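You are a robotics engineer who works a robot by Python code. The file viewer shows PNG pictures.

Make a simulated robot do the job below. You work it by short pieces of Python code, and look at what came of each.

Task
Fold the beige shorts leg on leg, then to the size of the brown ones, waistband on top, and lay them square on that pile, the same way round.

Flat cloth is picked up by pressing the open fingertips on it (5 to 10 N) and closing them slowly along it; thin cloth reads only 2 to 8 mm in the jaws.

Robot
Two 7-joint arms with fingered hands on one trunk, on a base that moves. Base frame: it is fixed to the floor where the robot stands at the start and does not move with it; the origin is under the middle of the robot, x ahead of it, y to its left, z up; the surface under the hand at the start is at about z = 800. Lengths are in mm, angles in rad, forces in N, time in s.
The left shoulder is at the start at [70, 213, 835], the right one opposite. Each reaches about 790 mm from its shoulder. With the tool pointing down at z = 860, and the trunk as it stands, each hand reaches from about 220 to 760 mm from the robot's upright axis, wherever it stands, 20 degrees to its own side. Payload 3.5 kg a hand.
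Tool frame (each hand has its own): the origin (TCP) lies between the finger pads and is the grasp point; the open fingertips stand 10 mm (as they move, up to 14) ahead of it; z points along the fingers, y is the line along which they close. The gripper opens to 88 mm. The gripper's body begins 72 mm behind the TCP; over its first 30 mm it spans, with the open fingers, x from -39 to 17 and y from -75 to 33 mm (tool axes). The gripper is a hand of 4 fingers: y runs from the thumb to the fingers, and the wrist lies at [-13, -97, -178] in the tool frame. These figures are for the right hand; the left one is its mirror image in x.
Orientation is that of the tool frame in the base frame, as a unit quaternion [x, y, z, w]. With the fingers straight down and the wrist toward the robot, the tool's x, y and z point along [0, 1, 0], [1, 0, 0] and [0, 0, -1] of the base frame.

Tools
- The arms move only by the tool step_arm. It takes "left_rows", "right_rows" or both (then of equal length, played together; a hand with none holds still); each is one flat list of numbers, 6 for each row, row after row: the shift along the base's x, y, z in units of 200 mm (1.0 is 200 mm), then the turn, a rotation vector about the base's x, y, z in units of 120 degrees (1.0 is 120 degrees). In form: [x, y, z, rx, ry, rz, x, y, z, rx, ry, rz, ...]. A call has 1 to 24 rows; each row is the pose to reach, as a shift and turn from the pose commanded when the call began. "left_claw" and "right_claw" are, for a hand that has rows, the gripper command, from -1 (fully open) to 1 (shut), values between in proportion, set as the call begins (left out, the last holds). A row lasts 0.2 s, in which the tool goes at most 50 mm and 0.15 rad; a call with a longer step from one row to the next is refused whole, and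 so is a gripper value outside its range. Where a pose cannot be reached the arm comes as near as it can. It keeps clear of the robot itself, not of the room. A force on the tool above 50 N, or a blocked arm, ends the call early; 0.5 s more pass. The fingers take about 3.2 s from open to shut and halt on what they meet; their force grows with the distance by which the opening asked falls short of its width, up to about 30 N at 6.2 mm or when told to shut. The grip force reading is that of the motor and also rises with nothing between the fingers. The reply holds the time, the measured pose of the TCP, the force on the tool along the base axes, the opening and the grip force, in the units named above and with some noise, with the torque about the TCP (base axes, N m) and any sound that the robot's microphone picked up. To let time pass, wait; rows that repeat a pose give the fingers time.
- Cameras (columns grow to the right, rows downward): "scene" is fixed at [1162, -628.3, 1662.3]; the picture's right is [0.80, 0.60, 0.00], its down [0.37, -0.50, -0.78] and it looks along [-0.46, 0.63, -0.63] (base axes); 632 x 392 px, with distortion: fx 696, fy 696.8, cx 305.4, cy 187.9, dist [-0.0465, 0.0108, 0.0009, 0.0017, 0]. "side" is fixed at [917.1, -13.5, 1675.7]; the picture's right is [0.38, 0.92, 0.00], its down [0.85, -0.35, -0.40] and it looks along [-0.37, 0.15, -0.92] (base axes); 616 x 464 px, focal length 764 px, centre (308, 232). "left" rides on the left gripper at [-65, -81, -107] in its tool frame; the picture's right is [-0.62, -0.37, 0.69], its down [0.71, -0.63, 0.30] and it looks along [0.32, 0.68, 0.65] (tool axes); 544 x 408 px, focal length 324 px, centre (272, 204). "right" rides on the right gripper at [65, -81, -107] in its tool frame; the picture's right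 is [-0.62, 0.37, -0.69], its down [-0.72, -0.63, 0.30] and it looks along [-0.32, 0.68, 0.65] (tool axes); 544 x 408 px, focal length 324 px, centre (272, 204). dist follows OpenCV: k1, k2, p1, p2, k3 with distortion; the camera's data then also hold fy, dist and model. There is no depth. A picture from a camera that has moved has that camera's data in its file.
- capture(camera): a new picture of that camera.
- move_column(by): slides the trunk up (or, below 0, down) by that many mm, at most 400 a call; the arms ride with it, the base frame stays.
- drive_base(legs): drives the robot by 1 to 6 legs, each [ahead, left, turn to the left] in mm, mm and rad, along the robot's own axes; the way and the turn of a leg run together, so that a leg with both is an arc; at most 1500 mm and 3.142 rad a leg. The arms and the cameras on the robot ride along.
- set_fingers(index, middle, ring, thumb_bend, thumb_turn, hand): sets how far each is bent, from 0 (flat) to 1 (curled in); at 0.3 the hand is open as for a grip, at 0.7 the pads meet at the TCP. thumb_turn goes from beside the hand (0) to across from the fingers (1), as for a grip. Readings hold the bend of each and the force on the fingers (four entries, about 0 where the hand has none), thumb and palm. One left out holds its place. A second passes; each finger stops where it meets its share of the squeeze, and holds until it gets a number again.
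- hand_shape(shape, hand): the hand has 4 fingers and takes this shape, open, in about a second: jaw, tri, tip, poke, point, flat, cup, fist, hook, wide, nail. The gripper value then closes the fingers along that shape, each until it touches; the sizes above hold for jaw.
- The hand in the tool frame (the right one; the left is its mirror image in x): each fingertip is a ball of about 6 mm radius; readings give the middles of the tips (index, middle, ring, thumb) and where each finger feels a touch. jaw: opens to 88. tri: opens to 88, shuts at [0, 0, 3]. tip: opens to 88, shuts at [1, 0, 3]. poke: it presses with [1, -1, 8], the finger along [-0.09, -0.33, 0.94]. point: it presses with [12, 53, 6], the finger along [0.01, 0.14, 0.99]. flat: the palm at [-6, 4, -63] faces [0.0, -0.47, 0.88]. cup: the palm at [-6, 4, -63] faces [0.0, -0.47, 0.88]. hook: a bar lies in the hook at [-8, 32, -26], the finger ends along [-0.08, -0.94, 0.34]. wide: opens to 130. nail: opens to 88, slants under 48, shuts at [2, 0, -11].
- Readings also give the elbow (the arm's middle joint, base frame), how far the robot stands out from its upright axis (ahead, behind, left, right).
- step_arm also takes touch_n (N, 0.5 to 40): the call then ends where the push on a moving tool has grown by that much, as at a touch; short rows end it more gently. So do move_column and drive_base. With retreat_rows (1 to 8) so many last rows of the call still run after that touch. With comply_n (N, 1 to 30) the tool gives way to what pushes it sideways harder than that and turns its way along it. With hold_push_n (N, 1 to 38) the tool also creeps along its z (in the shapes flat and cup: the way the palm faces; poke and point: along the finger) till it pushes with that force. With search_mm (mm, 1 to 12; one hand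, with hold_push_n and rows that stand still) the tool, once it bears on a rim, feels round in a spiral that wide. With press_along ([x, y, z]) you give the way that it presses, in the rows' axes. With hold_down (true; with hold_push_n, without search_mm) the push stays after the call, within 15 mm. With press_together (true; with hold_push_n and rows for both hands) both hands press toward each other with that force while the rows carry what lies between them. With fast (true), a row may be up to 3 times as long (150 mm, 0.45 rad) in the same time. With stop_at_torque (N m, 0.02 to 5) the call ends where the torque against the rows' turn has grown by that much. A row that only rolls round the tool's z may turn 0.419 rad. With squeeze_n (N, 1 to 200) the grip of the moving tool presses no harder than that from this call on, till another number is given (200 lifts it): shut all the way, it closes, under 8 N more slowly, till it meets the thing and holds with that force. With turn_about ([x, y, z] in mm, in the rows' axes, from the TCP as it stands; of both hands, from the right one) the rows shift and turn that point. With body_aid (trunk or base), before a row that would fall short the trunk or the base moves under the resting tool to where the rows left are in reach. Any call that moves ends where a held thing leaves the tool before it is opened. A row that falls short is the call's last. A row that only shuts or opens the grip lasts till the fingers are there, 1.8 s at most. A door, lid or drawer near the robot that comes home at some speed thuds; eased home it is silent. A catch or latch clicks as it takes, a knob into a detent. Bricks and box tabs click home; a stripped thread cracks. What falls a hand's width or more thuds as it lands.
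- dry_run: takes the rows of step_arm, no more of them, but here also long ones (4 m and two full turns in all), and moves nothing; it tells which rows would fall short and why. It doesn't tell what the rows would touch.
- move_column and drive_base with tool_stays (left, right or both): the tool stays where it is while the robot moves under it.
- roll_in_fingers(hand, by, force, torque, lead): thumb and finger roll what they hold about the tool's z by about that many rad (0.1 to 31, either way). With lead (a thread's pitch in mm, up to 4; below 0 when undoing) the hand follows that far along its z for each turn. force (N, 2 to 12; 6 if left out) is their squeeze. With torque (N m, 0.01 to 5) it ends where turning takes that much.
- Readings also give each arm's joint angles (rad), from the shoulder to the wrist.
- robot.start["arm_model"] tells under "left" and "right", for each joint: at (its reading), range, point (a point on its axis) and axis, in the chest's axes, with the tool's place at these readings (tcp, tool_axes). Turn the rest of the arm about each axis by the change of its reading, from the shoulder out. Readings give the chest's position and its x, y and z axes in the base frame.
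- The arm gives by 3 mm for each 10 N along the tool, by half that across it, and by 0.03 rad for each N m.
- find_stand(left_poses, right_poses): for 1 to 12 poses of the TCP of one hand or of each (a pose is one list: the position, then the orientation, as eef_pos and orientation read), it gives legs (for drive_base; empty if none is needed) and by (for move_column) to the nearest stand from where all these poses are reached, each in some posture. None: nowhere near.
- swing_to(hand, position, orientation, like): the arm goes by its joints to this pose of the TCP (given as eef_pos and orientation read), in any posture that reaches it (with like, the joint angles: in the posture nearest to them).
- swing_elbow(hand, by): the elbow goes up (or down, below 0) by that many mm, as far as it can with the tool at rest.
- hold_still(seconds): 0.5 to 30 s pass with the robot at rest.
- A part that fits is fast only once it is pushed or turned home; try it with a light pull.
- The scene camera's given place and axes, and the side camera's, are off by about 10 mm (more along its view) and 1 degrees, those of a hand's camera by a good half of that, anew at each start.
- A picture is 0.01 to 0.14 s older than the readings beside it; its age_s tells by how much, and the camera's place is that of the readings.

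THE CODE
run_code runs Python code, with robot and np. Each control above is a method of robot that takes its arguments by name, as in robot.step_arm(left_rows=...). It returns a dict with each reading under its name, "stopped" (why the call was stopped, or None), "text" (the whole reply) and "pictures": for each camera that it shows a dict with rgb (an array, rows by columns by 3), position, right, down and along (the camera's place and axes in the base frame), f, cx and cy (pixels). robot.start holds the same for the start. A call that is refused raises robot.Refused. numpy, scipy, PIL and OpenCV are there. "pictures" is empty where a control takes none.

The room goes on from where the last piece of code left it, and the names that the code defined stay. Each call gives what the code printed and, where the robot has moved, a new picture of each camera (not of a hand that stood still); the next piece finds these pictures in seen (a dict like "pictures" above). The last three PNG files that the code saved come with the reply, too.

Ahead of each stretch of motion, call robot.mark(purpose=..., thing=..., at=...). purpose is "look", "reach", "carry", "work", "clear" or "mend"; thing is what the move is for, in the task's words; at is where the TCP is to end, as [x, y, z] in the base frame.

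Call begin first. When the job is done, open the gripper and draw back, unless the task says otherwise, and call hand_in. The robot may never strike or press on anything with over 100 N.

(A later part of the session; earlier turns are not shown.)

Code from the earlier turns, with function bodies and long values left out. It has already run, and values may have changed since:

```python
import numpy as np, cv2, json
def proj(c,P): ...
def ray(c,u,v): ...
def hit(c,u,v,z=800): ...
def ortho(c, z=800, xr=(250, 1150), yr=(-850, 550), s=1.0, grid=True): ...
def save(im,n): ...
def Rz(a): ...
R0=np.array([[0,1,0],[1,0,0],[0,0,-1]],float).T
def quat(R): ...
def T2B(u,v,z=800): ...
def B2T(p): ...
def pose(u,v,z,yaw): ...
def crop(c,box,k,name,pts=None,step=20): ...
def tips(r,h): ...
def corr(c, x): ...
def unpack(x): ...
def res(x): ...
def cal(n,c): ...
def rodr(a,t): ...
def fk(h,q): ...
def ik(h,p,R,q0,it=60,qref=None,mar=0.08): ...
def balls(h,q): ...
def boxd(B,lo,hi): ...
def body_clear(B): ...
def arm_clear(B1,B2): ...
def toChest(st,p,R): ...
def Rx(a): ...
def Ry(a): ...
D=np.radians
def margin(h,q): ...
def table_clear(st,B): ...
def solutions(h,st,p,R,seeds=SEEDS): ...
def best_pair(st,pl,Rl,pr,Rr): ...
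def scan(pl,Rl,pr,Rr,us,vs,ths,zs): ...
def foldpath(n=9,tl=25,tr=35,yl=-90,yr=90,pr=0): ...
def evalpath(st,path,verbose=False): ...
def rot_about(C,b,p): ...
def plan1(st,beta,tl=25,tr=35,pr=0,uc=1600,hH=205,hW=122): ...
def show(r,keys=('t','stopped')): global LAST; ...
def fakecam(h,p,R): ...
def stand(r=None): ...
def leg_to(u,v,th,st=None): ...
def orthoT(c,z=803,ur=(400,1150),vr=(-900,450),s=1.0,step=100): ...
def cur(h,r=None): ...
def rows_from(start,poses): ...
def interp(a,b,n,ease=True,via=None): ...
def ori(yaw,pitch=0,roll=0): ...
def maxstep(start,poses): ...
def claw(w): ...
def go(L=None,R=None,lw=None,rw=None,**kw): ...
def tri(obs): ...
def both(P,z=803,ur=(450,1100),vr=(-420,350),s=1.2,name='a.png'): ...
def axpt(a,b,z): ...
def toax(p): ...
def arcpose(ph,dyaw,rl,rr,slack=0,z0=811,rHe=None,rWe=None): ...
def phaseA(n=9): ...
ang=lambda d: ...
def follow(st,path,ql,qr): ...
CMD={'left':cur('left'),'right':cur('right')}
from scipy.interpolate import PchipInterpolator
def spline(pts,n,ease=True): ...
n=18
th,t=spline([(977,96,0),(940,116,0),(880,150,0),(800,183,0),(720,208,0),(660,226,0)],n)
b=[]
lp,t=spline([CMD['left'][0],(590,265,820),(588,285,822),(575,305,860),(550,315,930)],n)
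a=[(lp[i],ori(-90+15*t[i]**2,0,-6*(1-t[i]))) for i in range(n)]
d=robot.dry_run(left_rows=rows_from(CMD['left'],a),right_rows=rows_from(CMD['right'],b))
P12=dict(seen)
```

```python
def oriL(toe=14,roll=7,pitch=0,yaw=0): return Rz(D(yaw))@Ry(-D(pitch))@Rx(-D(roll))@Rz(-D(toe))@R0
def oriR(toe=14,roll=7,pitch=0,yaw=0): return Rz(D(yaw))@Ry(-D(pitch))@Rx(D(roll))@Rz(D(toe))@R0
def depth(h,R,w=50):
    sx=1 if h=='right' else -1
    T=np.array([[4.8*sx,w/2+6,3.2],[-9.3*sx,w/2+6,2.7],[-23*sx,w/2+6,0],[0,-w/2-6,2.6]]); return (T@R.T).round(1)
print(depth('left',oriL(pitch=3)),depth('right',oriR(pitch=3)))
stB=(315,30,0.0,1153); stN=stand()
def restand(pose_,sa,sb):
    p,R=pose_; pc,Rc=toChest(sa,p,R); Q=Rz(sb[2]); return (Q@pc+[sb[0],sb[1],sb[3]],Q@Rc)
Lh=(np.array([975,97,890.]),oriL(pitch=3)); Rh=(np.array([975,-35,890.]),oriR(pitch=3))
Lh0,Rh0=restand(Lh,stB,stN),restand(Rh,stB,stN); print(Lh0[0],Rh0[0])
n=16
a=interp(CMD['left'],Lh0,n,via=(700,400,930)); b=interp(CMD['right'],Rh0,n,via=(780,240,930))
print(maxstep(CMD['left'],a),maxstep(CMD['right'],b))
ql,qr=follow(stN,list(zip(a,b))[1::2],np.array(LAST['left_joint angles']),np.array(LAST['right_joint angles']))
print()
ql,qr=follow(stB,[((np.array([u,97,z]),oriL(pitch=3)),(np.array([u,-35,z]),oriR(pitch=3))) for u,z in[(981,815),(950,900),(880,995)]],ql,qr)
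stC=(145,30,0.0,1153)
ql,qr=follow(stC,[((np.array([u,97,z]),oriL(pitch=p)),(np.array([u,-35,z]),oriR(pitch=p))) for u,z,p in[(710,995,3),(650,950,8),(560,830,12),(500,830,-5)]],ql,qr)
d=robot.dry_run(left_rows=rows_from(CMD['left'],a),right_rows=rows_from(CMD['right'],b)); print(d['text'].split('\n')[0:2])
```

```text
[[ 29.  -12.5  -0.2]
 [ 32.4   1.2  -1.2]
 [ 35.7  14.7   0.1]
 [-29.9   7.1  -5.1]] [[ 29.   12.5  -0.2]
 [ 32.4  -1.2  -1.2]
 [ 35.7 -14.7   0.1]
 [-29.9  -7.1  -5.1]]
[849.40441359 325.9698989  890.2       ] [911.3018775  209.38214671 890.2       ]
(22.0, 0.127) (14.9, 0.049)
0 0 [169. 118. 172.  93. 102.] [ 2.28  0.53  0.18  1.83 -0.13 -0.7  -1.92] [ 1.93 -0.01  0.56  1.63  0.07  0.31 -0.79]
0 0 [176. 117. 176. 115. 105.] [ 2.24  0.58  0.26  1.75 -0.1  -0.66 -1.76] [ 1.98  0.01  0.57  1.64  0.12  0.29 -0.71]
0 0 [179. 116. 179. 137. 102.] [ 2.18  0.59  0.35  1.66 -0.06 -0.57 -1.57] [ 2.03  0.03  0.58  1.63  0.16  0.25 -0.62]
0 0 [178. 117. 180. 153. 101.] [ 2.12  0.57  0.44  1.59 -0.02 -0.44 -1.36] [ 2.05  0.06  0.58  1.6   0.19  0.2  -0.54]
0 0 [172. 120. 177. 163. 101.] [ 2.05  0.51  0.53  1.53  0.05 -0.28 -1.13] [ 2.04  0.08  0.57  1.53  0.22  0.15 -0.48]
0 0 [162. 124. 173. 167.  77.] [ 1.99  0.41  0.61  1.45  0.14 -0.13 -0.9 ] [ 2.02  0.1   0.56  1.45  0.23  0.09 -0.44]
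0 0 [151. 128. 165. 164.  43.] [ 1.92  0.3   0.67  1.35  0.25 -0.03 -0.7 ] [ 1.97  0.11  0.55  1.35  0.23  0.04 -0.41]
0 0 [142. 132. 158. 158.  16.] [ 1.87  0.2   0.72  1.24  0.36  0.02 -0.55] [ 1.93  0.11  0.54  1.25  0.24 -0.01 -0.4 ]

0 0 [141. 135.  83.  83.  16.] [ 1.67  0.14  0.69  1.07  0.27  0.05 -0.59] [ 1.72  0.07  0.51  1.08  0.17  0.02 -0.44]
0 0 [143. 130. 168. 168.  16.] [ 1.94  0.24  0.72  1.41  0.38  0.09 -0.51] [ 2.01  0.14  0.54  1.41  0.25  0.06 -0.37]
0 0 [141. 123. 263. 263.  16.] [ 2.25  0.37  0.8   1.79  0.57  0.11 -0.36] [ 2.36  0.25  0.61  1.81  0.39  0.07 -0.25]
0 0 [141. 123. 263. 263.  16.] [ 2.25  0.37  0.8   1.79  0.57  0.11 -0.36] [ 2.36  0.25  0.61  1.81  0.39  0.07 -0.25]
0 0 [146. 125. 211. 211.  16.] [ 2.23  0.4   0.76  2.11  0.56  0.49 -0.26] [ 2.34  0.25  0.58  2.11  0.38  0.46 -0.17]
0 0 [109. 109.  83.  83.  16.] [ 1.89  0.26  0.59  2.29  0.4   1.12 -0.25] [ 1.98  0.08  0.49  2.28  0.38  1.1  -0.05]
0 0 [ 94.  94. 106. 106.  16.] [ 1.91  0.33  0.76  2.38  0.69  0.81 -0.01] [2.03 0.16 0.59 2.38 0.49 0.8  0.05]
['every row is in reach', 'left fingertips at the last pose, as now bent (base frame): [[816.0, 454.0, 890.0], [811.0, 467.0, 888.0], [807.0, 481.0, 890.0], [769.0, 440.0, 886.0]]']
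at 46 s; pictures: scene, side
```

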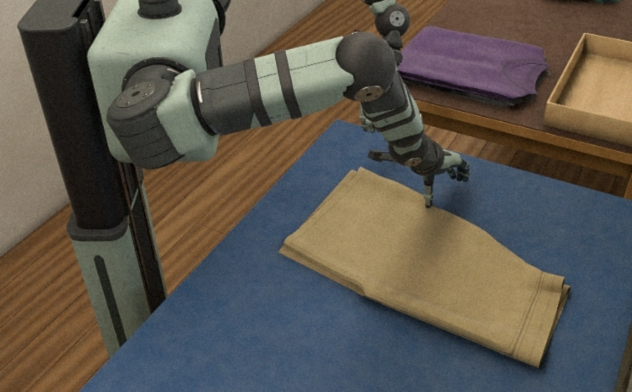

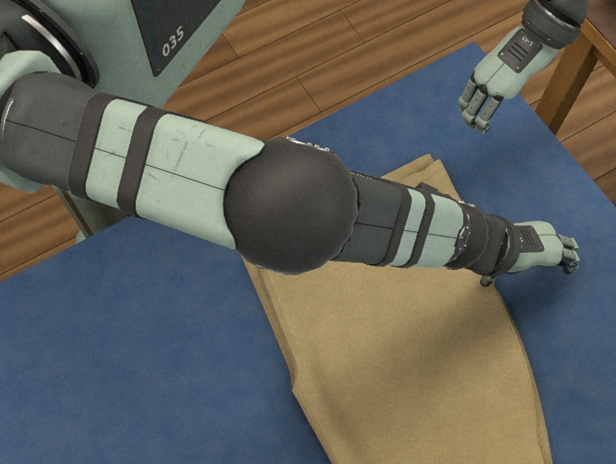

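```python
Lh=(np.array([972,97,885.]),oriL(pitch=-1)); Rh=(np.array([972,-35,885.]),oriR(pitch=-1))
Lh0,Rh0=restand(Lh,stB,stN),restand(Rh,stB,stN)
n=15
a=interp(CMD['left'],Lh0,n,via=(700,380,920)); b=interp(CMD['right'],Rh0,n,via=(770,245,920))
print(maxstep(CMD['left'],a),maxstep(CMD['right'],b))
robot.mark(purpose='reach',thing='waistband of the beige shorts',at=T2B(981,-35,814).tolist())
r=go(a,b,lw=52,rw=52)
if not r['stopped']:
    lg=leg_to(stB[0],stB[1],stB[2]); print(lg)
    r=robot.drive_base(legs=[lg]); show(r)
    CMD={'left':cur('left'),'right':cur('right')}
```

```text
(23.2, 0.137) (16.4, 0.054)
t 49.3 stopped None
left T [847.5 326.  884.9] F [-0.2, -0.7, 0.1] w 51.5 g 0.0 q [ 1.89  0.16  0.65  1.21  0.34 -0.08 -0.48]
right T [908.6 209.  884.6] F [0.1, -0.1, -0.1] w 52.6 g 0.0 q [ 1.9   0.13  0.63  1.21  0.33 -0.08 -0.44]
chest T [ 300.8  -42.9 1153.1] head 28.0 [298.7, 0.5, 0.639]
["left joints allow a turn about the tool's z of: [1.047, -0.873]", "right joints allow a turn about the tool's z of: [1.047, -1.047]"]
[33.714200579268656, 67.50959182260532, -0.48806781586431824]
t 51.2 stopped None
left T [972.7  96.1 885.5] F [0.0, -0.2, -0.1] w 51.5 g 0.0 q [ 1.9   0.16  0.65  1.22  0.34 -0.08 -0.48]
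right T [971.5 -35.5 885.3] F [-0.2, 0.2, -0.1] w 52.6 g 0.0 q [ 1.9   0.13  0.63  1.21  0.33 -0.08 -0.44]
chest T [ 317.    29.1 1153.1] head -0.2 [304.7, 73.4, 0.142]
at 51 s; pictures: scene, right, left, side
```

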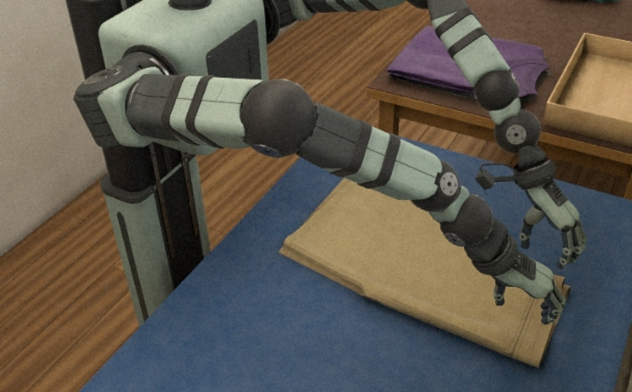

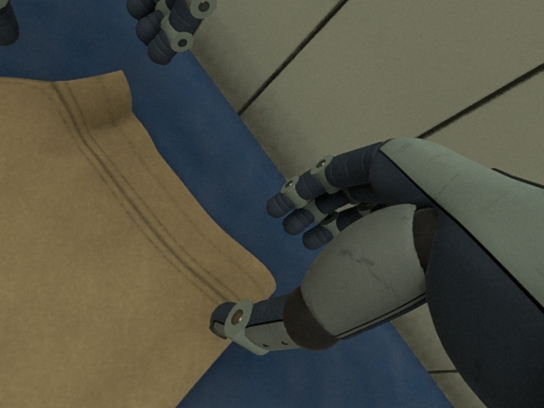

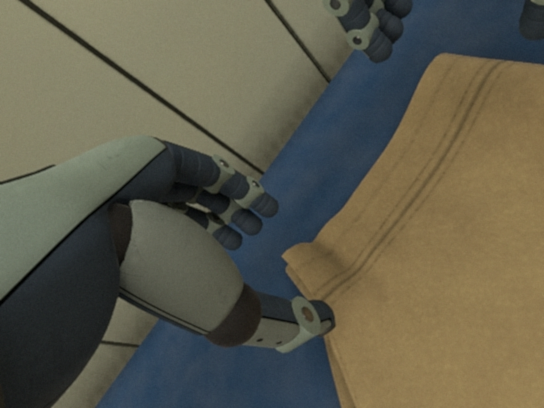

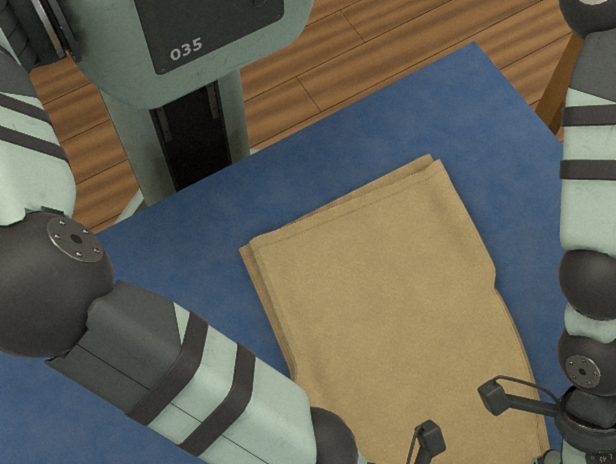

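```python
P13=dict(seen)
a=orthoT(cal('left',P13['left']),z=808,ur=(880,1080),vr=(-120,200),s=2.5); b=orthoT(cal('right',P13['right']),z=808,ur=(880,1080),vr=(-120,200),s=2.5)
save(np.hstack([a,b]),'a.png'); both(P13,z=807,vr=(-200,350),s=1.4,name='b.png')
```

```text
at 51 s; pictures: a.png, b.png
```

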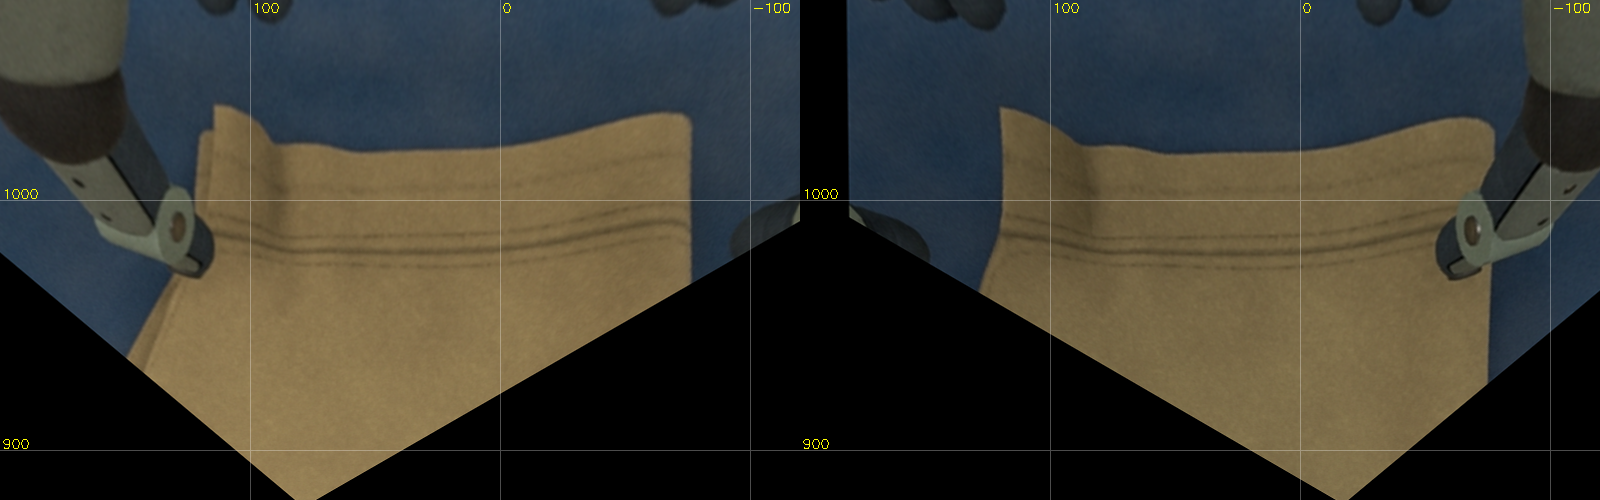

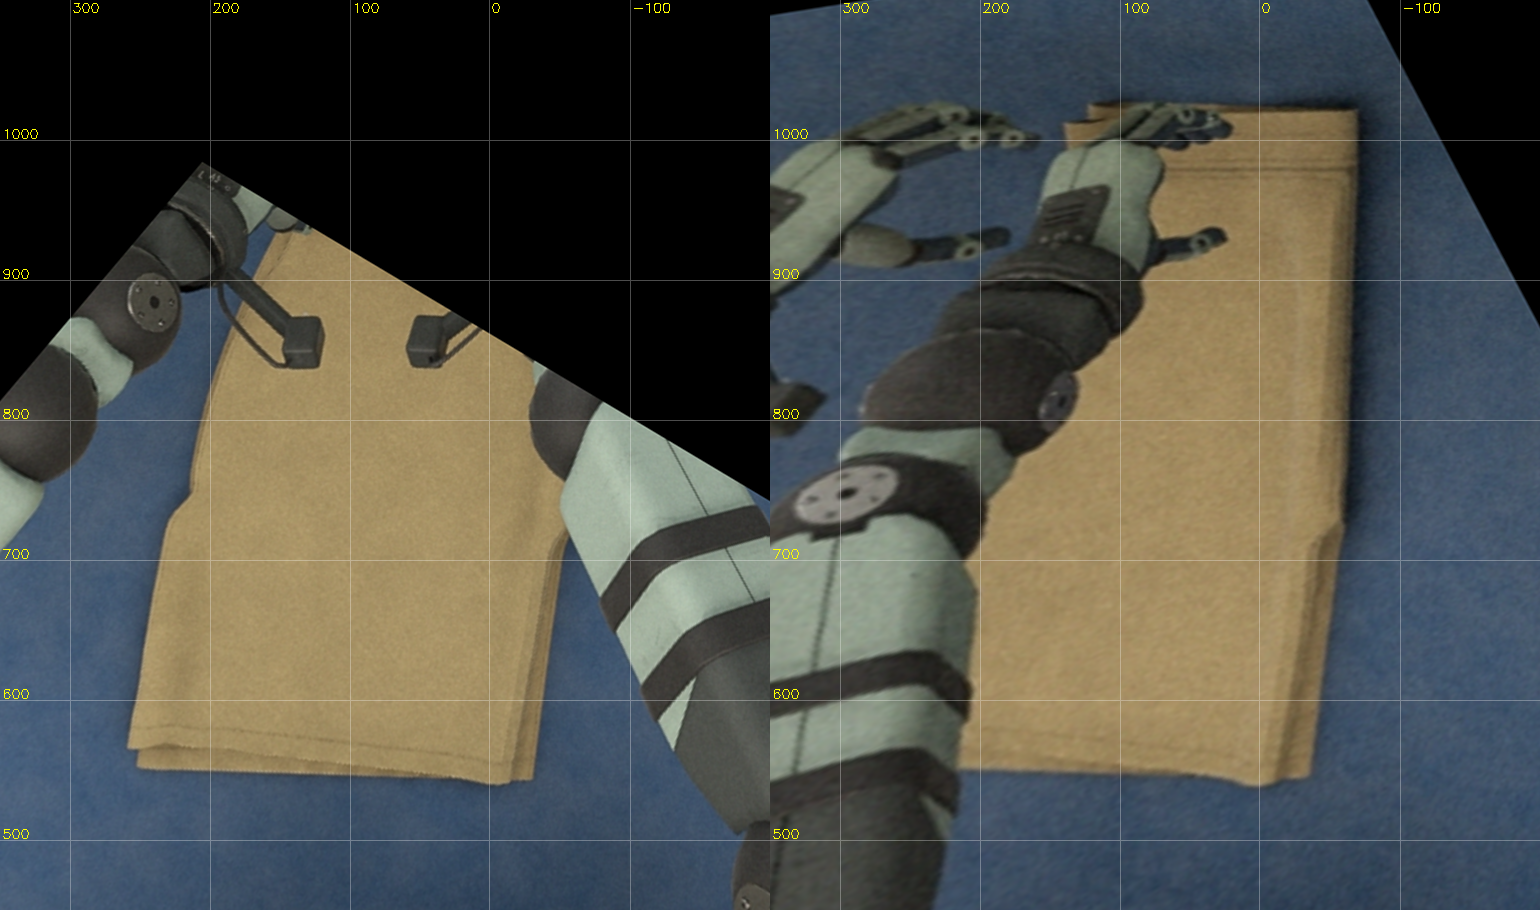

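```python
Lg=(np.array([978,90,824.]),oriL(pitch=-1)); Rg=(np.array([978,-38,824.]),oriR(pitch=-1))
r=go(interp(CMD['left'],Lg,4),interp(CMD['right'],Rg,4))
Lg2=(Lg[0]-[0,0,5],Lg[1]); Rg2=(Rg[0]-[0,0,5],Rg[1])
r=go([Lg2]*5,[Rg2]*5,hold_push_n=7,press_along=[0,0,-1])
P14={k:robot.capture(camera=k)['pictures'][k] for k in('left','right')}
save(np.hstack([P14['left']['rgb'],P14['right']['rgb']]),'a.png')
if min(r['left_force'][2],r['right_force'][2])>4.5:
    r=go([CMD['left']]*2,[CMD['right']]*2,lw=0,rw=0,hold_push_n=7,press_along=[0,0,-1])
    print(r['left_fingertips'],r['right_fingertips'])
```

```text
t 53.0 stopped None
left T [978.   90.2 823.1] F [-0.3, -0.6, 0.9] w 51.5 g 0.1 q [ 1.73  0.1   0.62  1.07  0.27 -0.05 -0.5 ]
right T [978.2 -38.1 823.9] F [0.1, 0.1, 0.4] w 52.6 g 0.1 q [ 1.74  0.09  0.59  1.06  0.25 -0.07 -0.48]
chest T [ 317.    28.8 1153.1] head -0.2 [304.7, 73.4, 0.142]
["left joints allow a turn about the tool's z of: [0.873, -0.873]", "right joints allow a turn about the tool's z of: [0.873, -0.698]"]
t 54.6 stopped None
left T [978.5  89.9 815.4] F [0.3, -1.6, 5.0] w 51.8 g 0.1 q [ 1.7   0.1   0.62  1.04  0.26 -0.04 -0.5 ]
right T [978.4 -38.2 812. ] F [0.1, 0.0, 6.4] w 52.6 g 0.0 q [ 1.7   0.08  0.58  1.03  0.23 -0.07 -0.48]
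chest T [ 315.5   28.8 1153.2] head -0.2 [304.7, 73.4, 0.142]
["left joints allow a turn about the tool's z of: [0.698, -0.873]", "right joints allow a turn about the tool's z of: [0.873, -0.698]"]
t 58.3 stopped None
left T [977.9  90.3 815.1] F [-1.3, -1.6, 7.2] w 0.0 g 30.0 q [ 1.7   0.09  0.62  1.03  0.26 -0.05 -0.5 ]
right T [978.5 -35.9 813.8] F [-1.0, 2.6, 8.2] w 0.0 g 29.7 q [ 1.7   0.08  0.58  1.02  0.23 -0.08 -0.48]
chest T [ 314.5   29.4 1153.2] head -0.2 [304.6, 73.4, 0.142]
["left joints allow a turn about the tool's z of: [0.698, -0.873]", "right joints allow a turn about the tool's z of: [0.873, -0.698]"]
[[-5.1, -1.6, 3.7], [8.7, -0.8, 1.4], [23.5, -1.9, 0.9], [-1.1, -12.5, 3.3]] [[5.2, -0.6, 2.1], [-9.0, -1.4, 3.2], [-24.4, -1.2, -0.6], [2.9, -19.6, 1.6]]
at 58 s; pictures: scene, right, left, side, a.png
```

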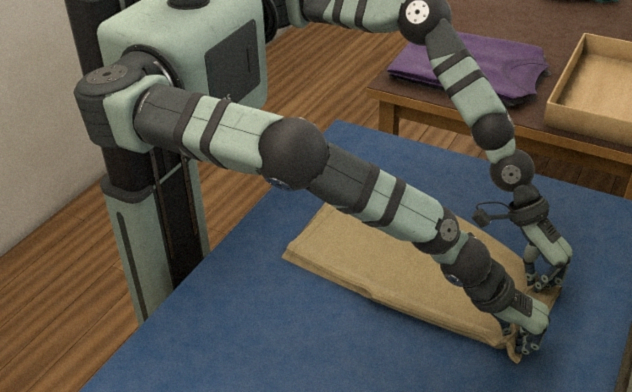

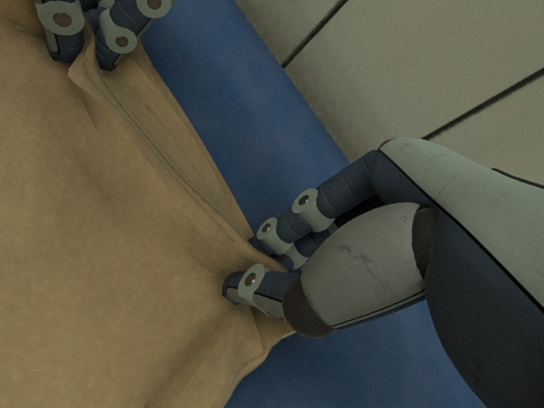

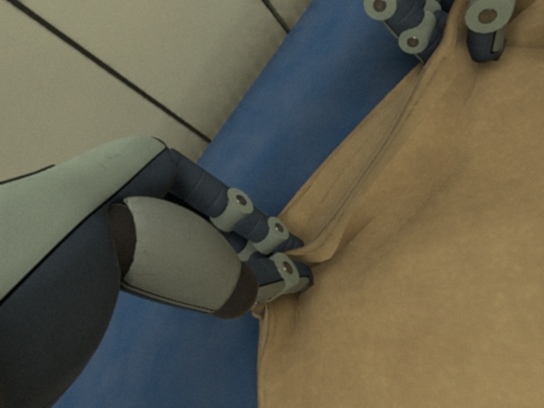

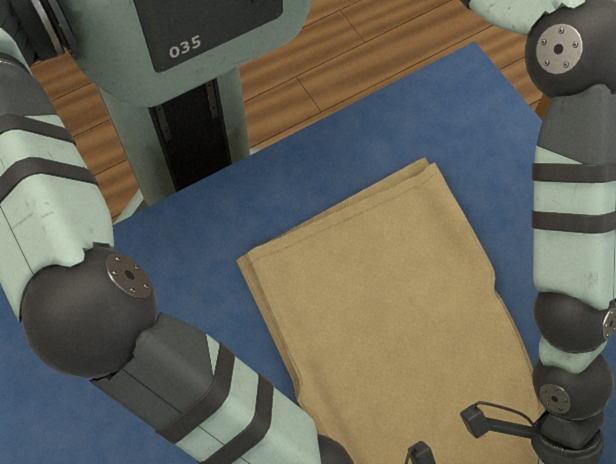

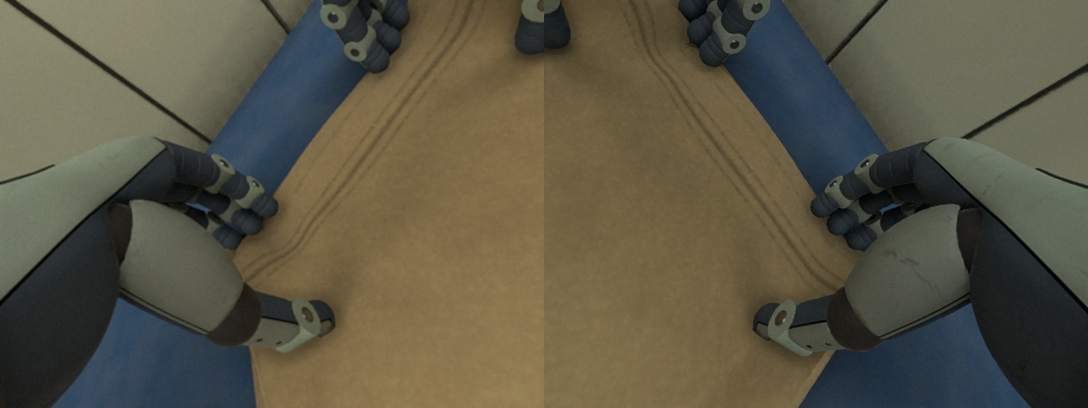

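```python
P15=dict(seen)
robot.mark(purpose='work',thing='fold the beige shorts to the size of the brown ones, waistband on top',at=T2B(550,-35,830).tolist())
La=(np.array([965,90,878.]),oriL(pitch=-1)); Ra=(np.array([965,-37,878.]),oriR(pitch=-1))
r=go(interp(CMD['left'],La,5),interp(CMD['right'],Ra,5))
c=robot.capture(camera='scene')['pictures']['scene']
a=crop(P15['scene'],(450,230,600,380),6,None); b=crop(c,(450,230,600,380),6,None); save(np.hstack([a,b]),'a.png')
```

```text
t 59.9 stopped None
left T [965.1  90.2 874.3] F [-0.1, -2.6, -0.1] w 0.0 g 29.7 q [ 1.89  0.15  0.64  1.24  0.32 -0.05 -0.46]
right T [963.6 -38.4 873.2] F [-0.5, 2.3, -1.0] w 0.0 g 30.0 q [ 1.9   0.14  0.6   1.25  0.3  -0.05 -0.43]
chest T [ 316.9   29.  1153.3] head -0.2 [304.6, 73.4, 0.142]
["left joints allow a turn about the tool's z of: [1.047, -1.047]", "right joints allow a turn about the tool's z of: [1.047, -1.047]"]
at 60 s; pictures: scene, right, left, side, a.png
```

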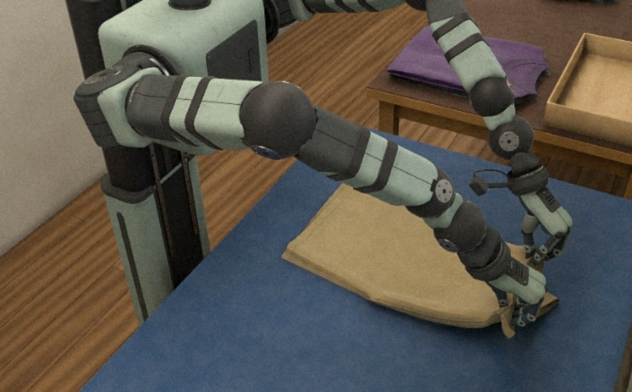

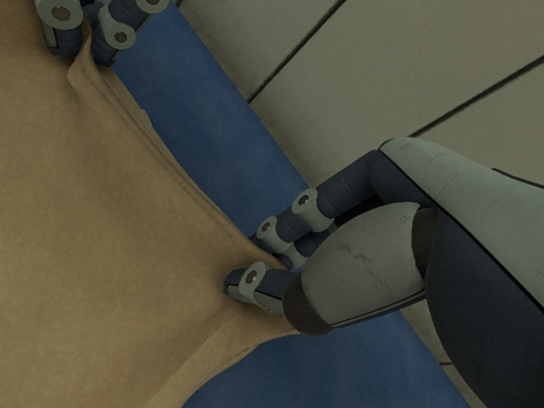

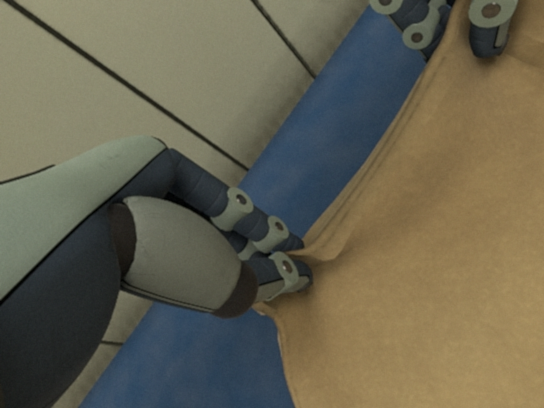

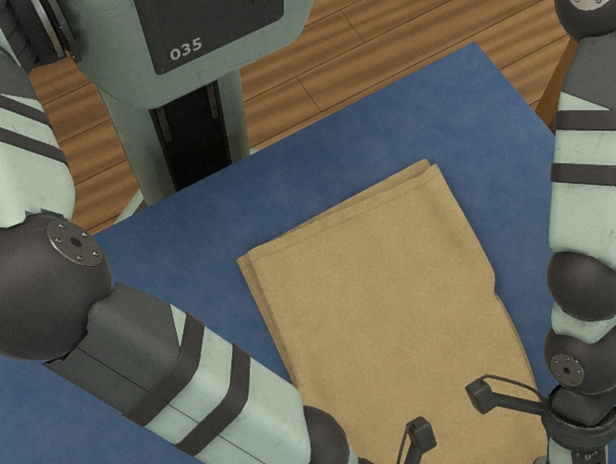

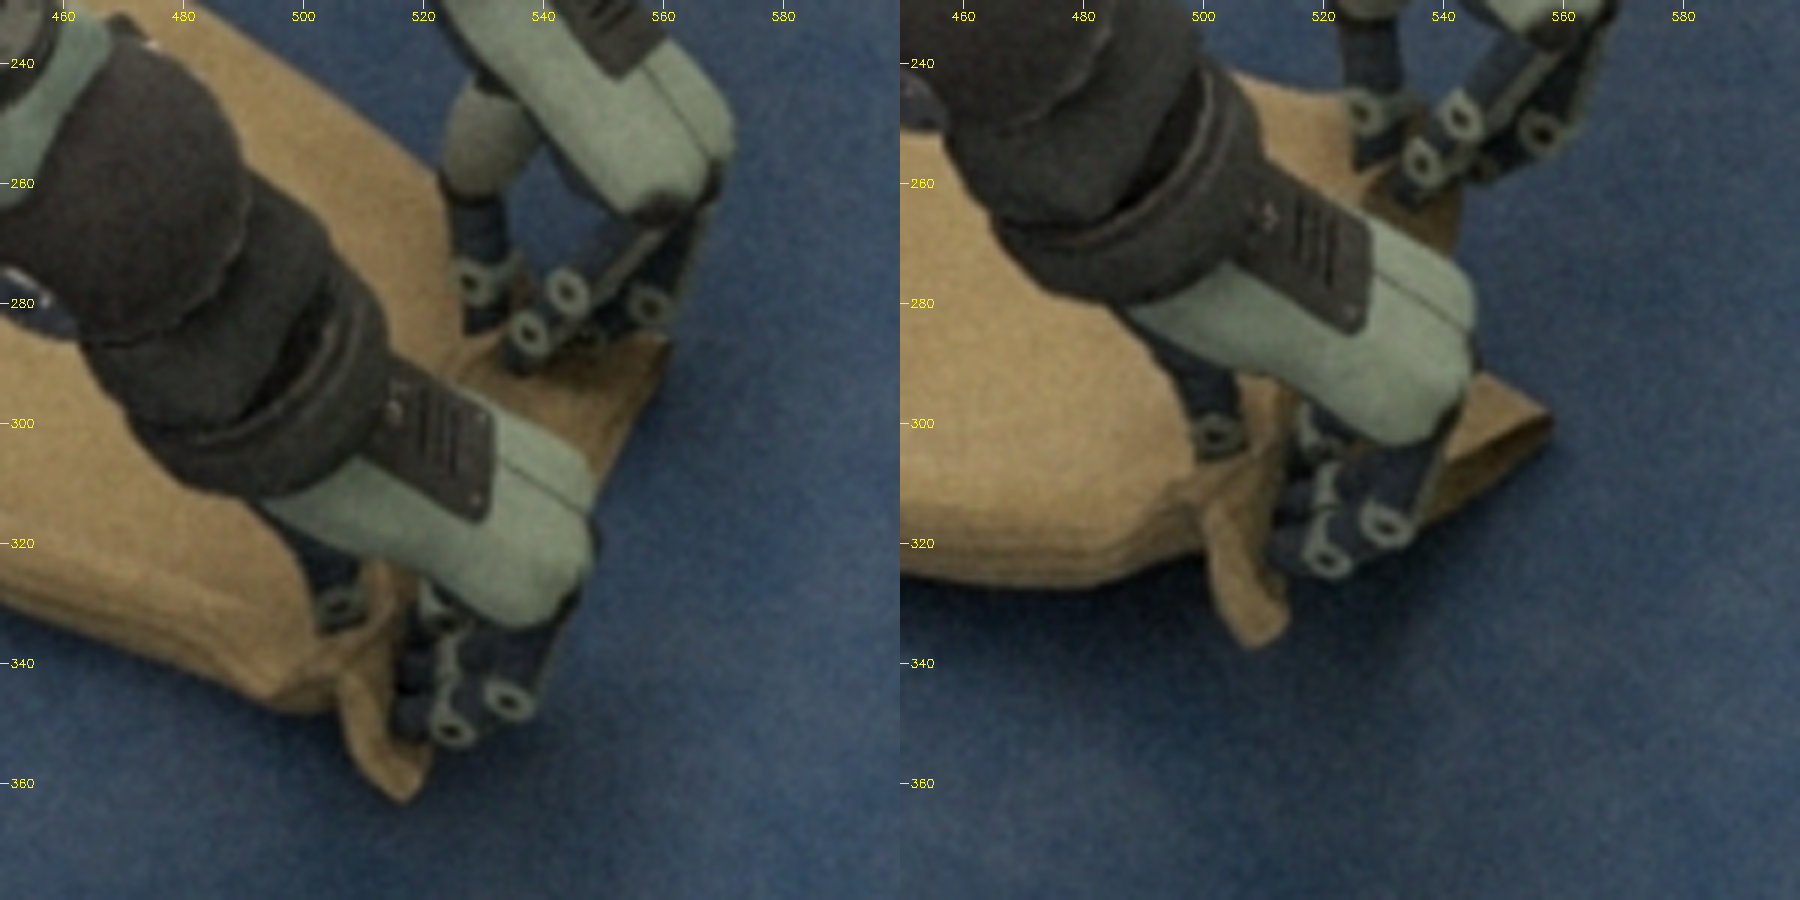

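```python
robot.mark(purpose='mend',thing='left pinch on the waistband, which missed the lower layers',at=T2B(978,90,818).tolist())
La=(np.array([979,90,818.]),oriL(pitch=-1)); Ra=(np.array([979,-37,818.]),oriR(pitch=-1))
r=go(interp(CMD['left'],La,5),interp(CMD['right'],Ra,5))
r=go([La],None,lw=60)
c=robot.capture(camera='scene')['pictures']['scene']
crop(c,(450,230,600,380),6,'a.png')
```

```text
t 61.5 stopped None
left T [978.3  89.7 818.9] F [-0.5, -1.7, 2.9] w 0.0 g 30.2 q [ 1.72  0.09  0.6   1.05  0.26 -0.06 -0.48]
right T [979.2 -37.7 818.4] F [-0.8, 1.2, 1.8] w 0.0 g 29.7 q [ 1.72  0.08  0.56  1.04  0.23 -0.08 -0.46]
chest T [ 315.9   29.  1153.2] head -0.2 [304.7, 73.4, 0.142]
["left joints allow a turn about the tool's z of: [0.698, -0.873]", "right joints allow a turn about the tool's z of: [0.873, -0.698]"]
t 62.9 stopped None
left T [978.6  89.8 817.4] F [-0.3, -0.7, 0.0] w 54.4 g 8.4 q [ 1.72  0.09  0.6   1.05  0.26 -0.06 -0.48]
right T [979.4 -38.  817.9] F [-0.7, 0.2, 2.1] w 0.0 g 29.8 q [ 1.72  0.08  0.56  1.04  0.23 -0.08 -0.46]
chest T [ 316.7   29.  1153.2] head -0.2 [304.7, 73.4, 0.142]
["left joints allow a turn about the tool's z of: [0.698, -0.873]"]
at 63 s; pictures: scene, right, left, side, a.png
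```

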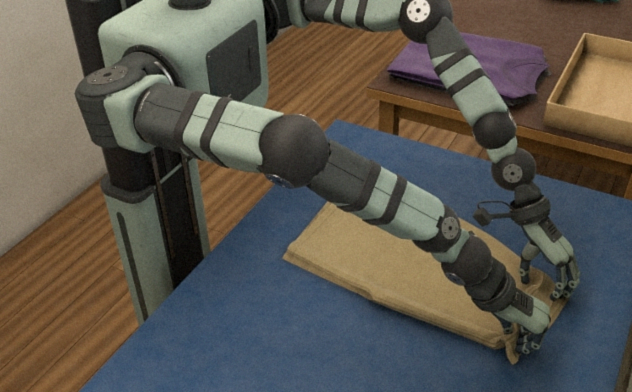

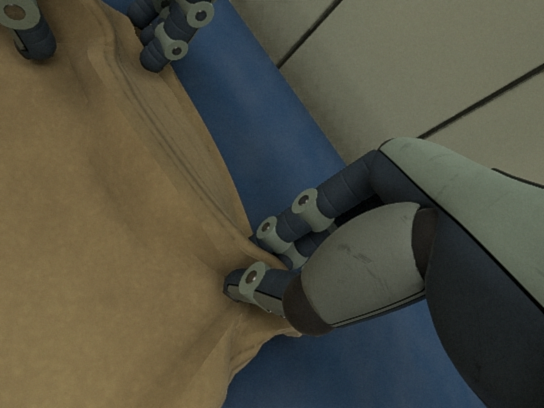

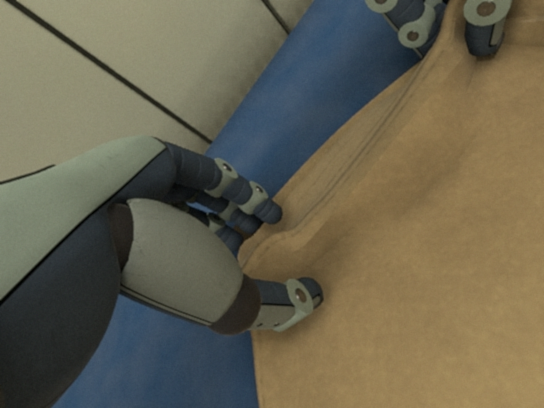

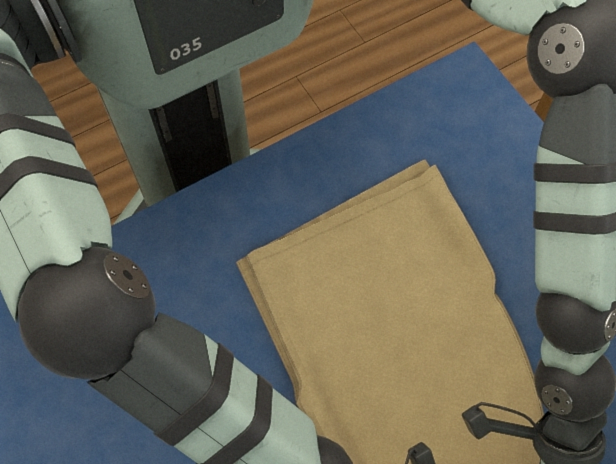

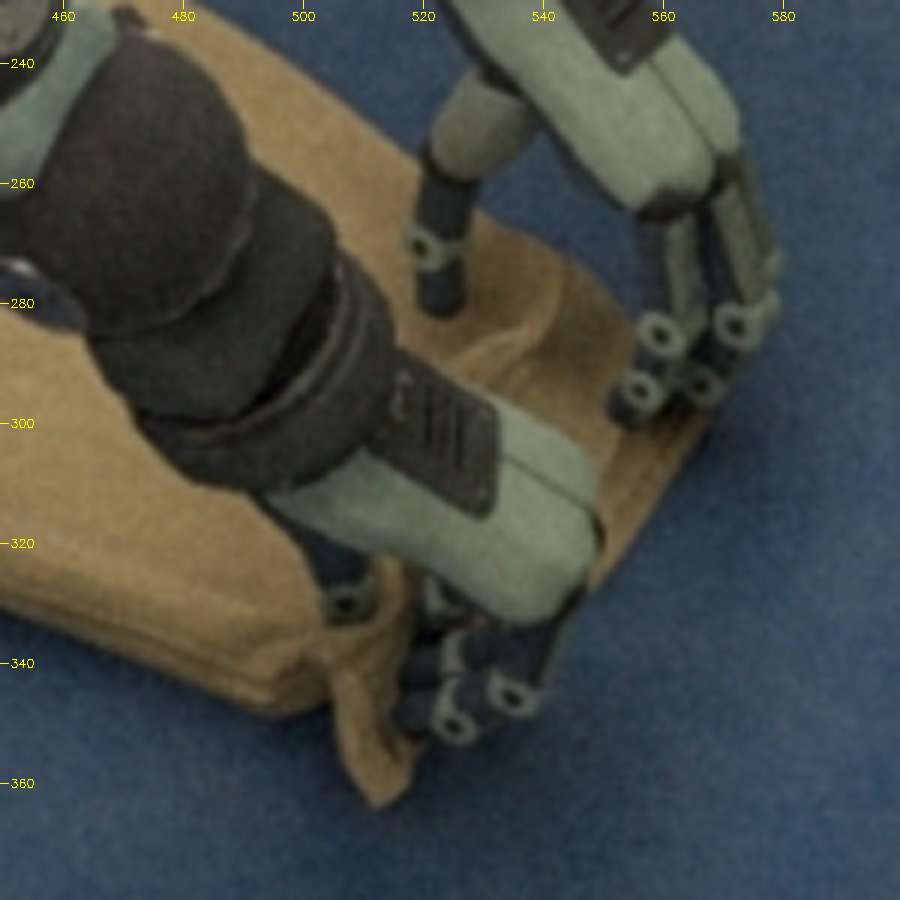

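```python
print(LAST['left_fingertips'])
La=(np.array([985,84,842.]),oriL(pitch=-1))
r=go(interp(CMD['left'],La,3),None)
print(LAST['left_fingertips'])
P16={k:robot.capture(camera=k)['pictures'][k] for k in('left','right','scene')}
a=orthoT(cal('left',P16['left']),z=808,ur=(880,1080),vr=(-100,200),s=2.5); b=orthoT(cal('right',P16['right']),z=808,ur=(880,1080),vr=(-100,200),s=2.5)
save(np.hstack([a,b]),'a.png')
crop(P16['scene'],(480,240,600,380),7,'b.png')
save(orthoT(cal('scene',P16['scene']),z=803,ur=(900,1080),vr=(-100,200),s=3.5),'c.png')
```

```text
[[-4.5, 30.5, 4.0], [9.1, 36.0, 2.7], [23.0, 34.2, 0.2], [-0.1, -28.6, 3.5]]
t 64.9 stopped None
left T [984.8  83.9 842.1] F [-0.2, -0.8, -0.4] w 59.4 g 0.0 q [ 1.76  0.08  0.61  1.04  0.29 -0.1  -0.47]
right T [979.5 -37.9 817.6] F [-0.8, 0.1, 1.9] w 0.0 g 29.6 q [ 1.72  0.08  0.56  1.04  0.23 -0.08 -0.46]
chest T [ 316.7   29.  1153.2] head -0.2 [304.7, 73.4, 0.142]
["left joints allow a turn about the tool's z of: [0.873, -0.873]"]
[[-5.0, 35.3, 3.5], [9.1, 36.0, 2.7], [23.2, 37.1, 0.5], [0.0, -36.7, 1.8]]
at 65 s; pictures: scene, left, side, a.png, b.png, c.png
```

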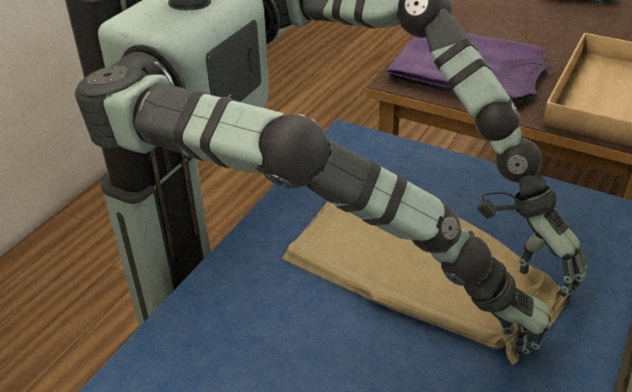

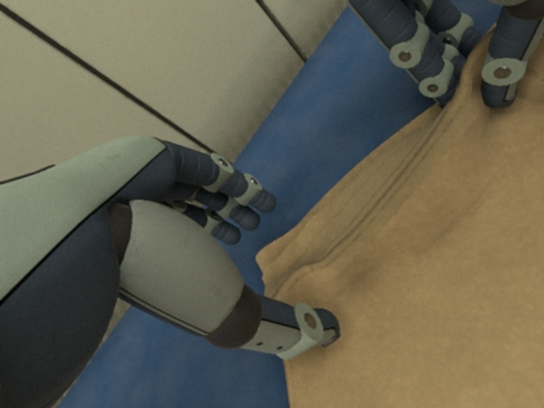

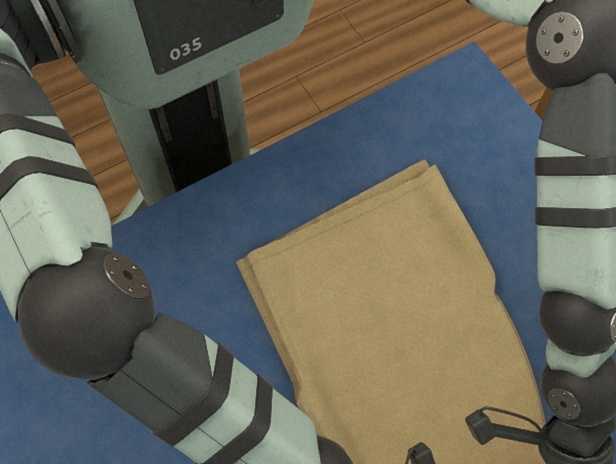

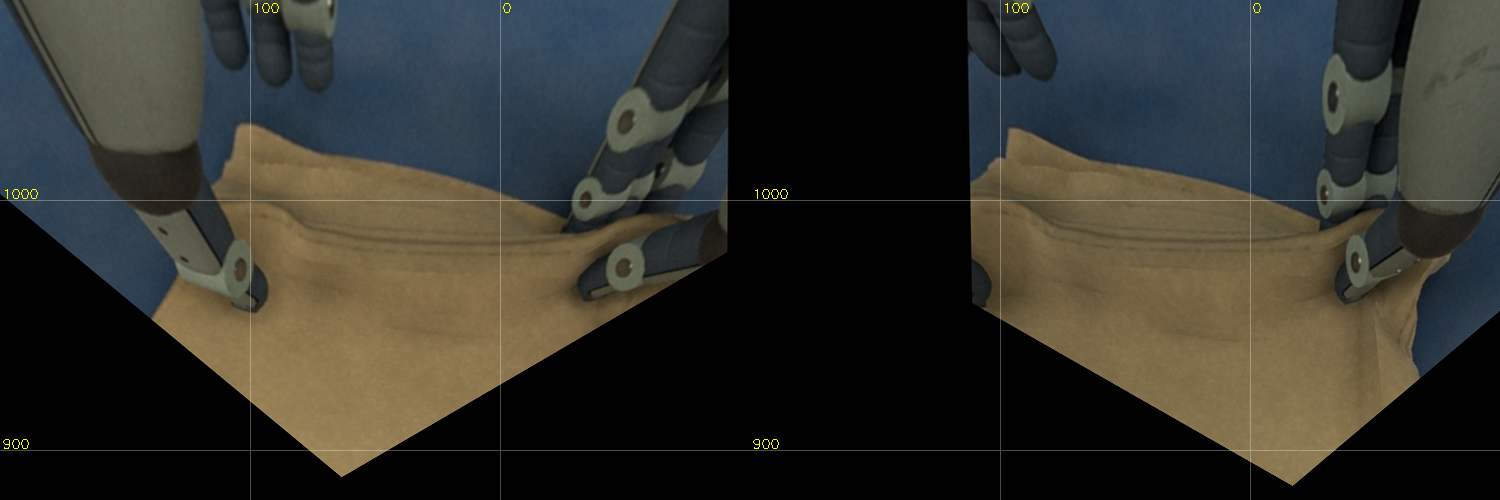

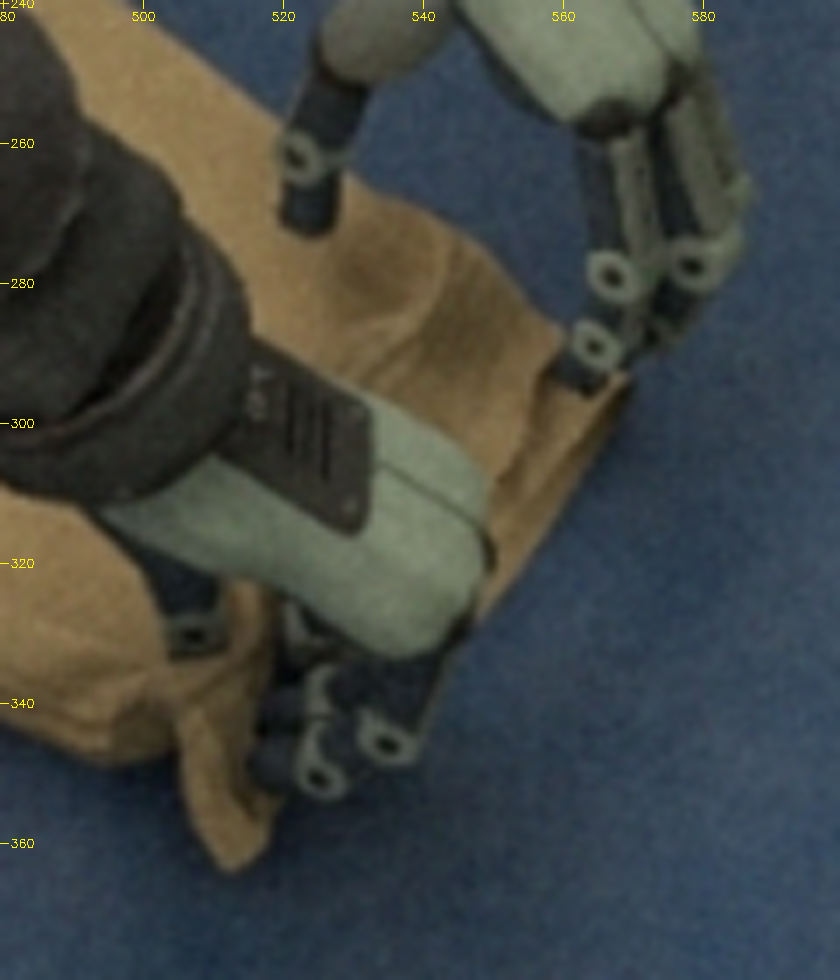

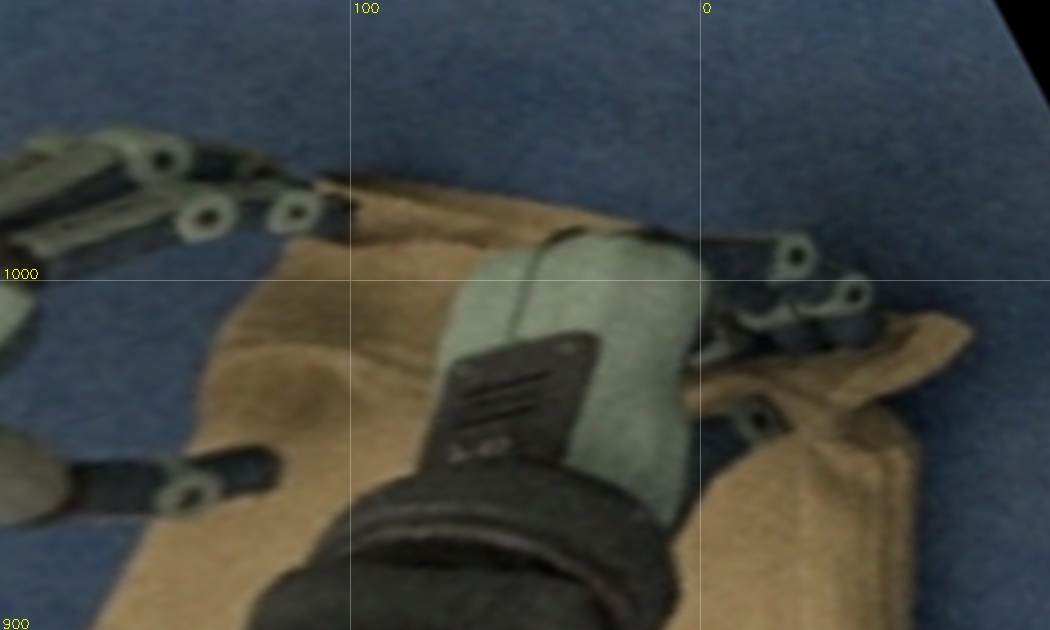

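```python
Lg=(np.array([983,73,820.]),oriL(pitch=-2))
d=robot.dry_run(left_rows=rows_from(CMD['left'],[Lg])); print(d['text'].split('\n')[0])
r=go(interp(CMD['left'],Lg,3,via=(983,73,836))+[Lg]*5,None,hold_push_n=10,press_along=[0,0,-1])
print(LAST['left_fingertips'],[B2T(x).round() for x in tips(LAST,'left')])
c=robot.capture(camera='scene')['pictures']['scene']
crop(c,(480,240,600,380),7,'b.png')
```

```text
every row is in reach
t 67.0 stopped None
left T [984.1  72.8 811.6] F [-1.6, 0.2, 9.5] w 60.5 g 0.2 q [ 1.67  0.02  0.6   0.93  0.28 -0.12 -0.46]
right T [978.7 -38.  818. ] F [-0.3, 0.0, 1.6] w 0.0 g 30.2 q [ 1.72  0.08  0.56  1.03  0.23 -0.08 -0.46]
chest T [ 314.8   28.9 1153.2] head -0.2 [304.6, 73.4, 0.142]
["left joints allow a turn about the tool's z of: [0.698, -0.698]"]
[[-5.1, 36.5, 4.0], [9.1, 36.0, 2.7], [23.2, 36.7, 1.2], [-0.2, -37.7, 2.5]] [array([1018.,   59.,  808.]), array([1021.,   73.,  808.]), array([1025.,   86.,  807.]), array([947.,  81., 809.])]
at 67 s; pictures: scene, left, side, b.png
```

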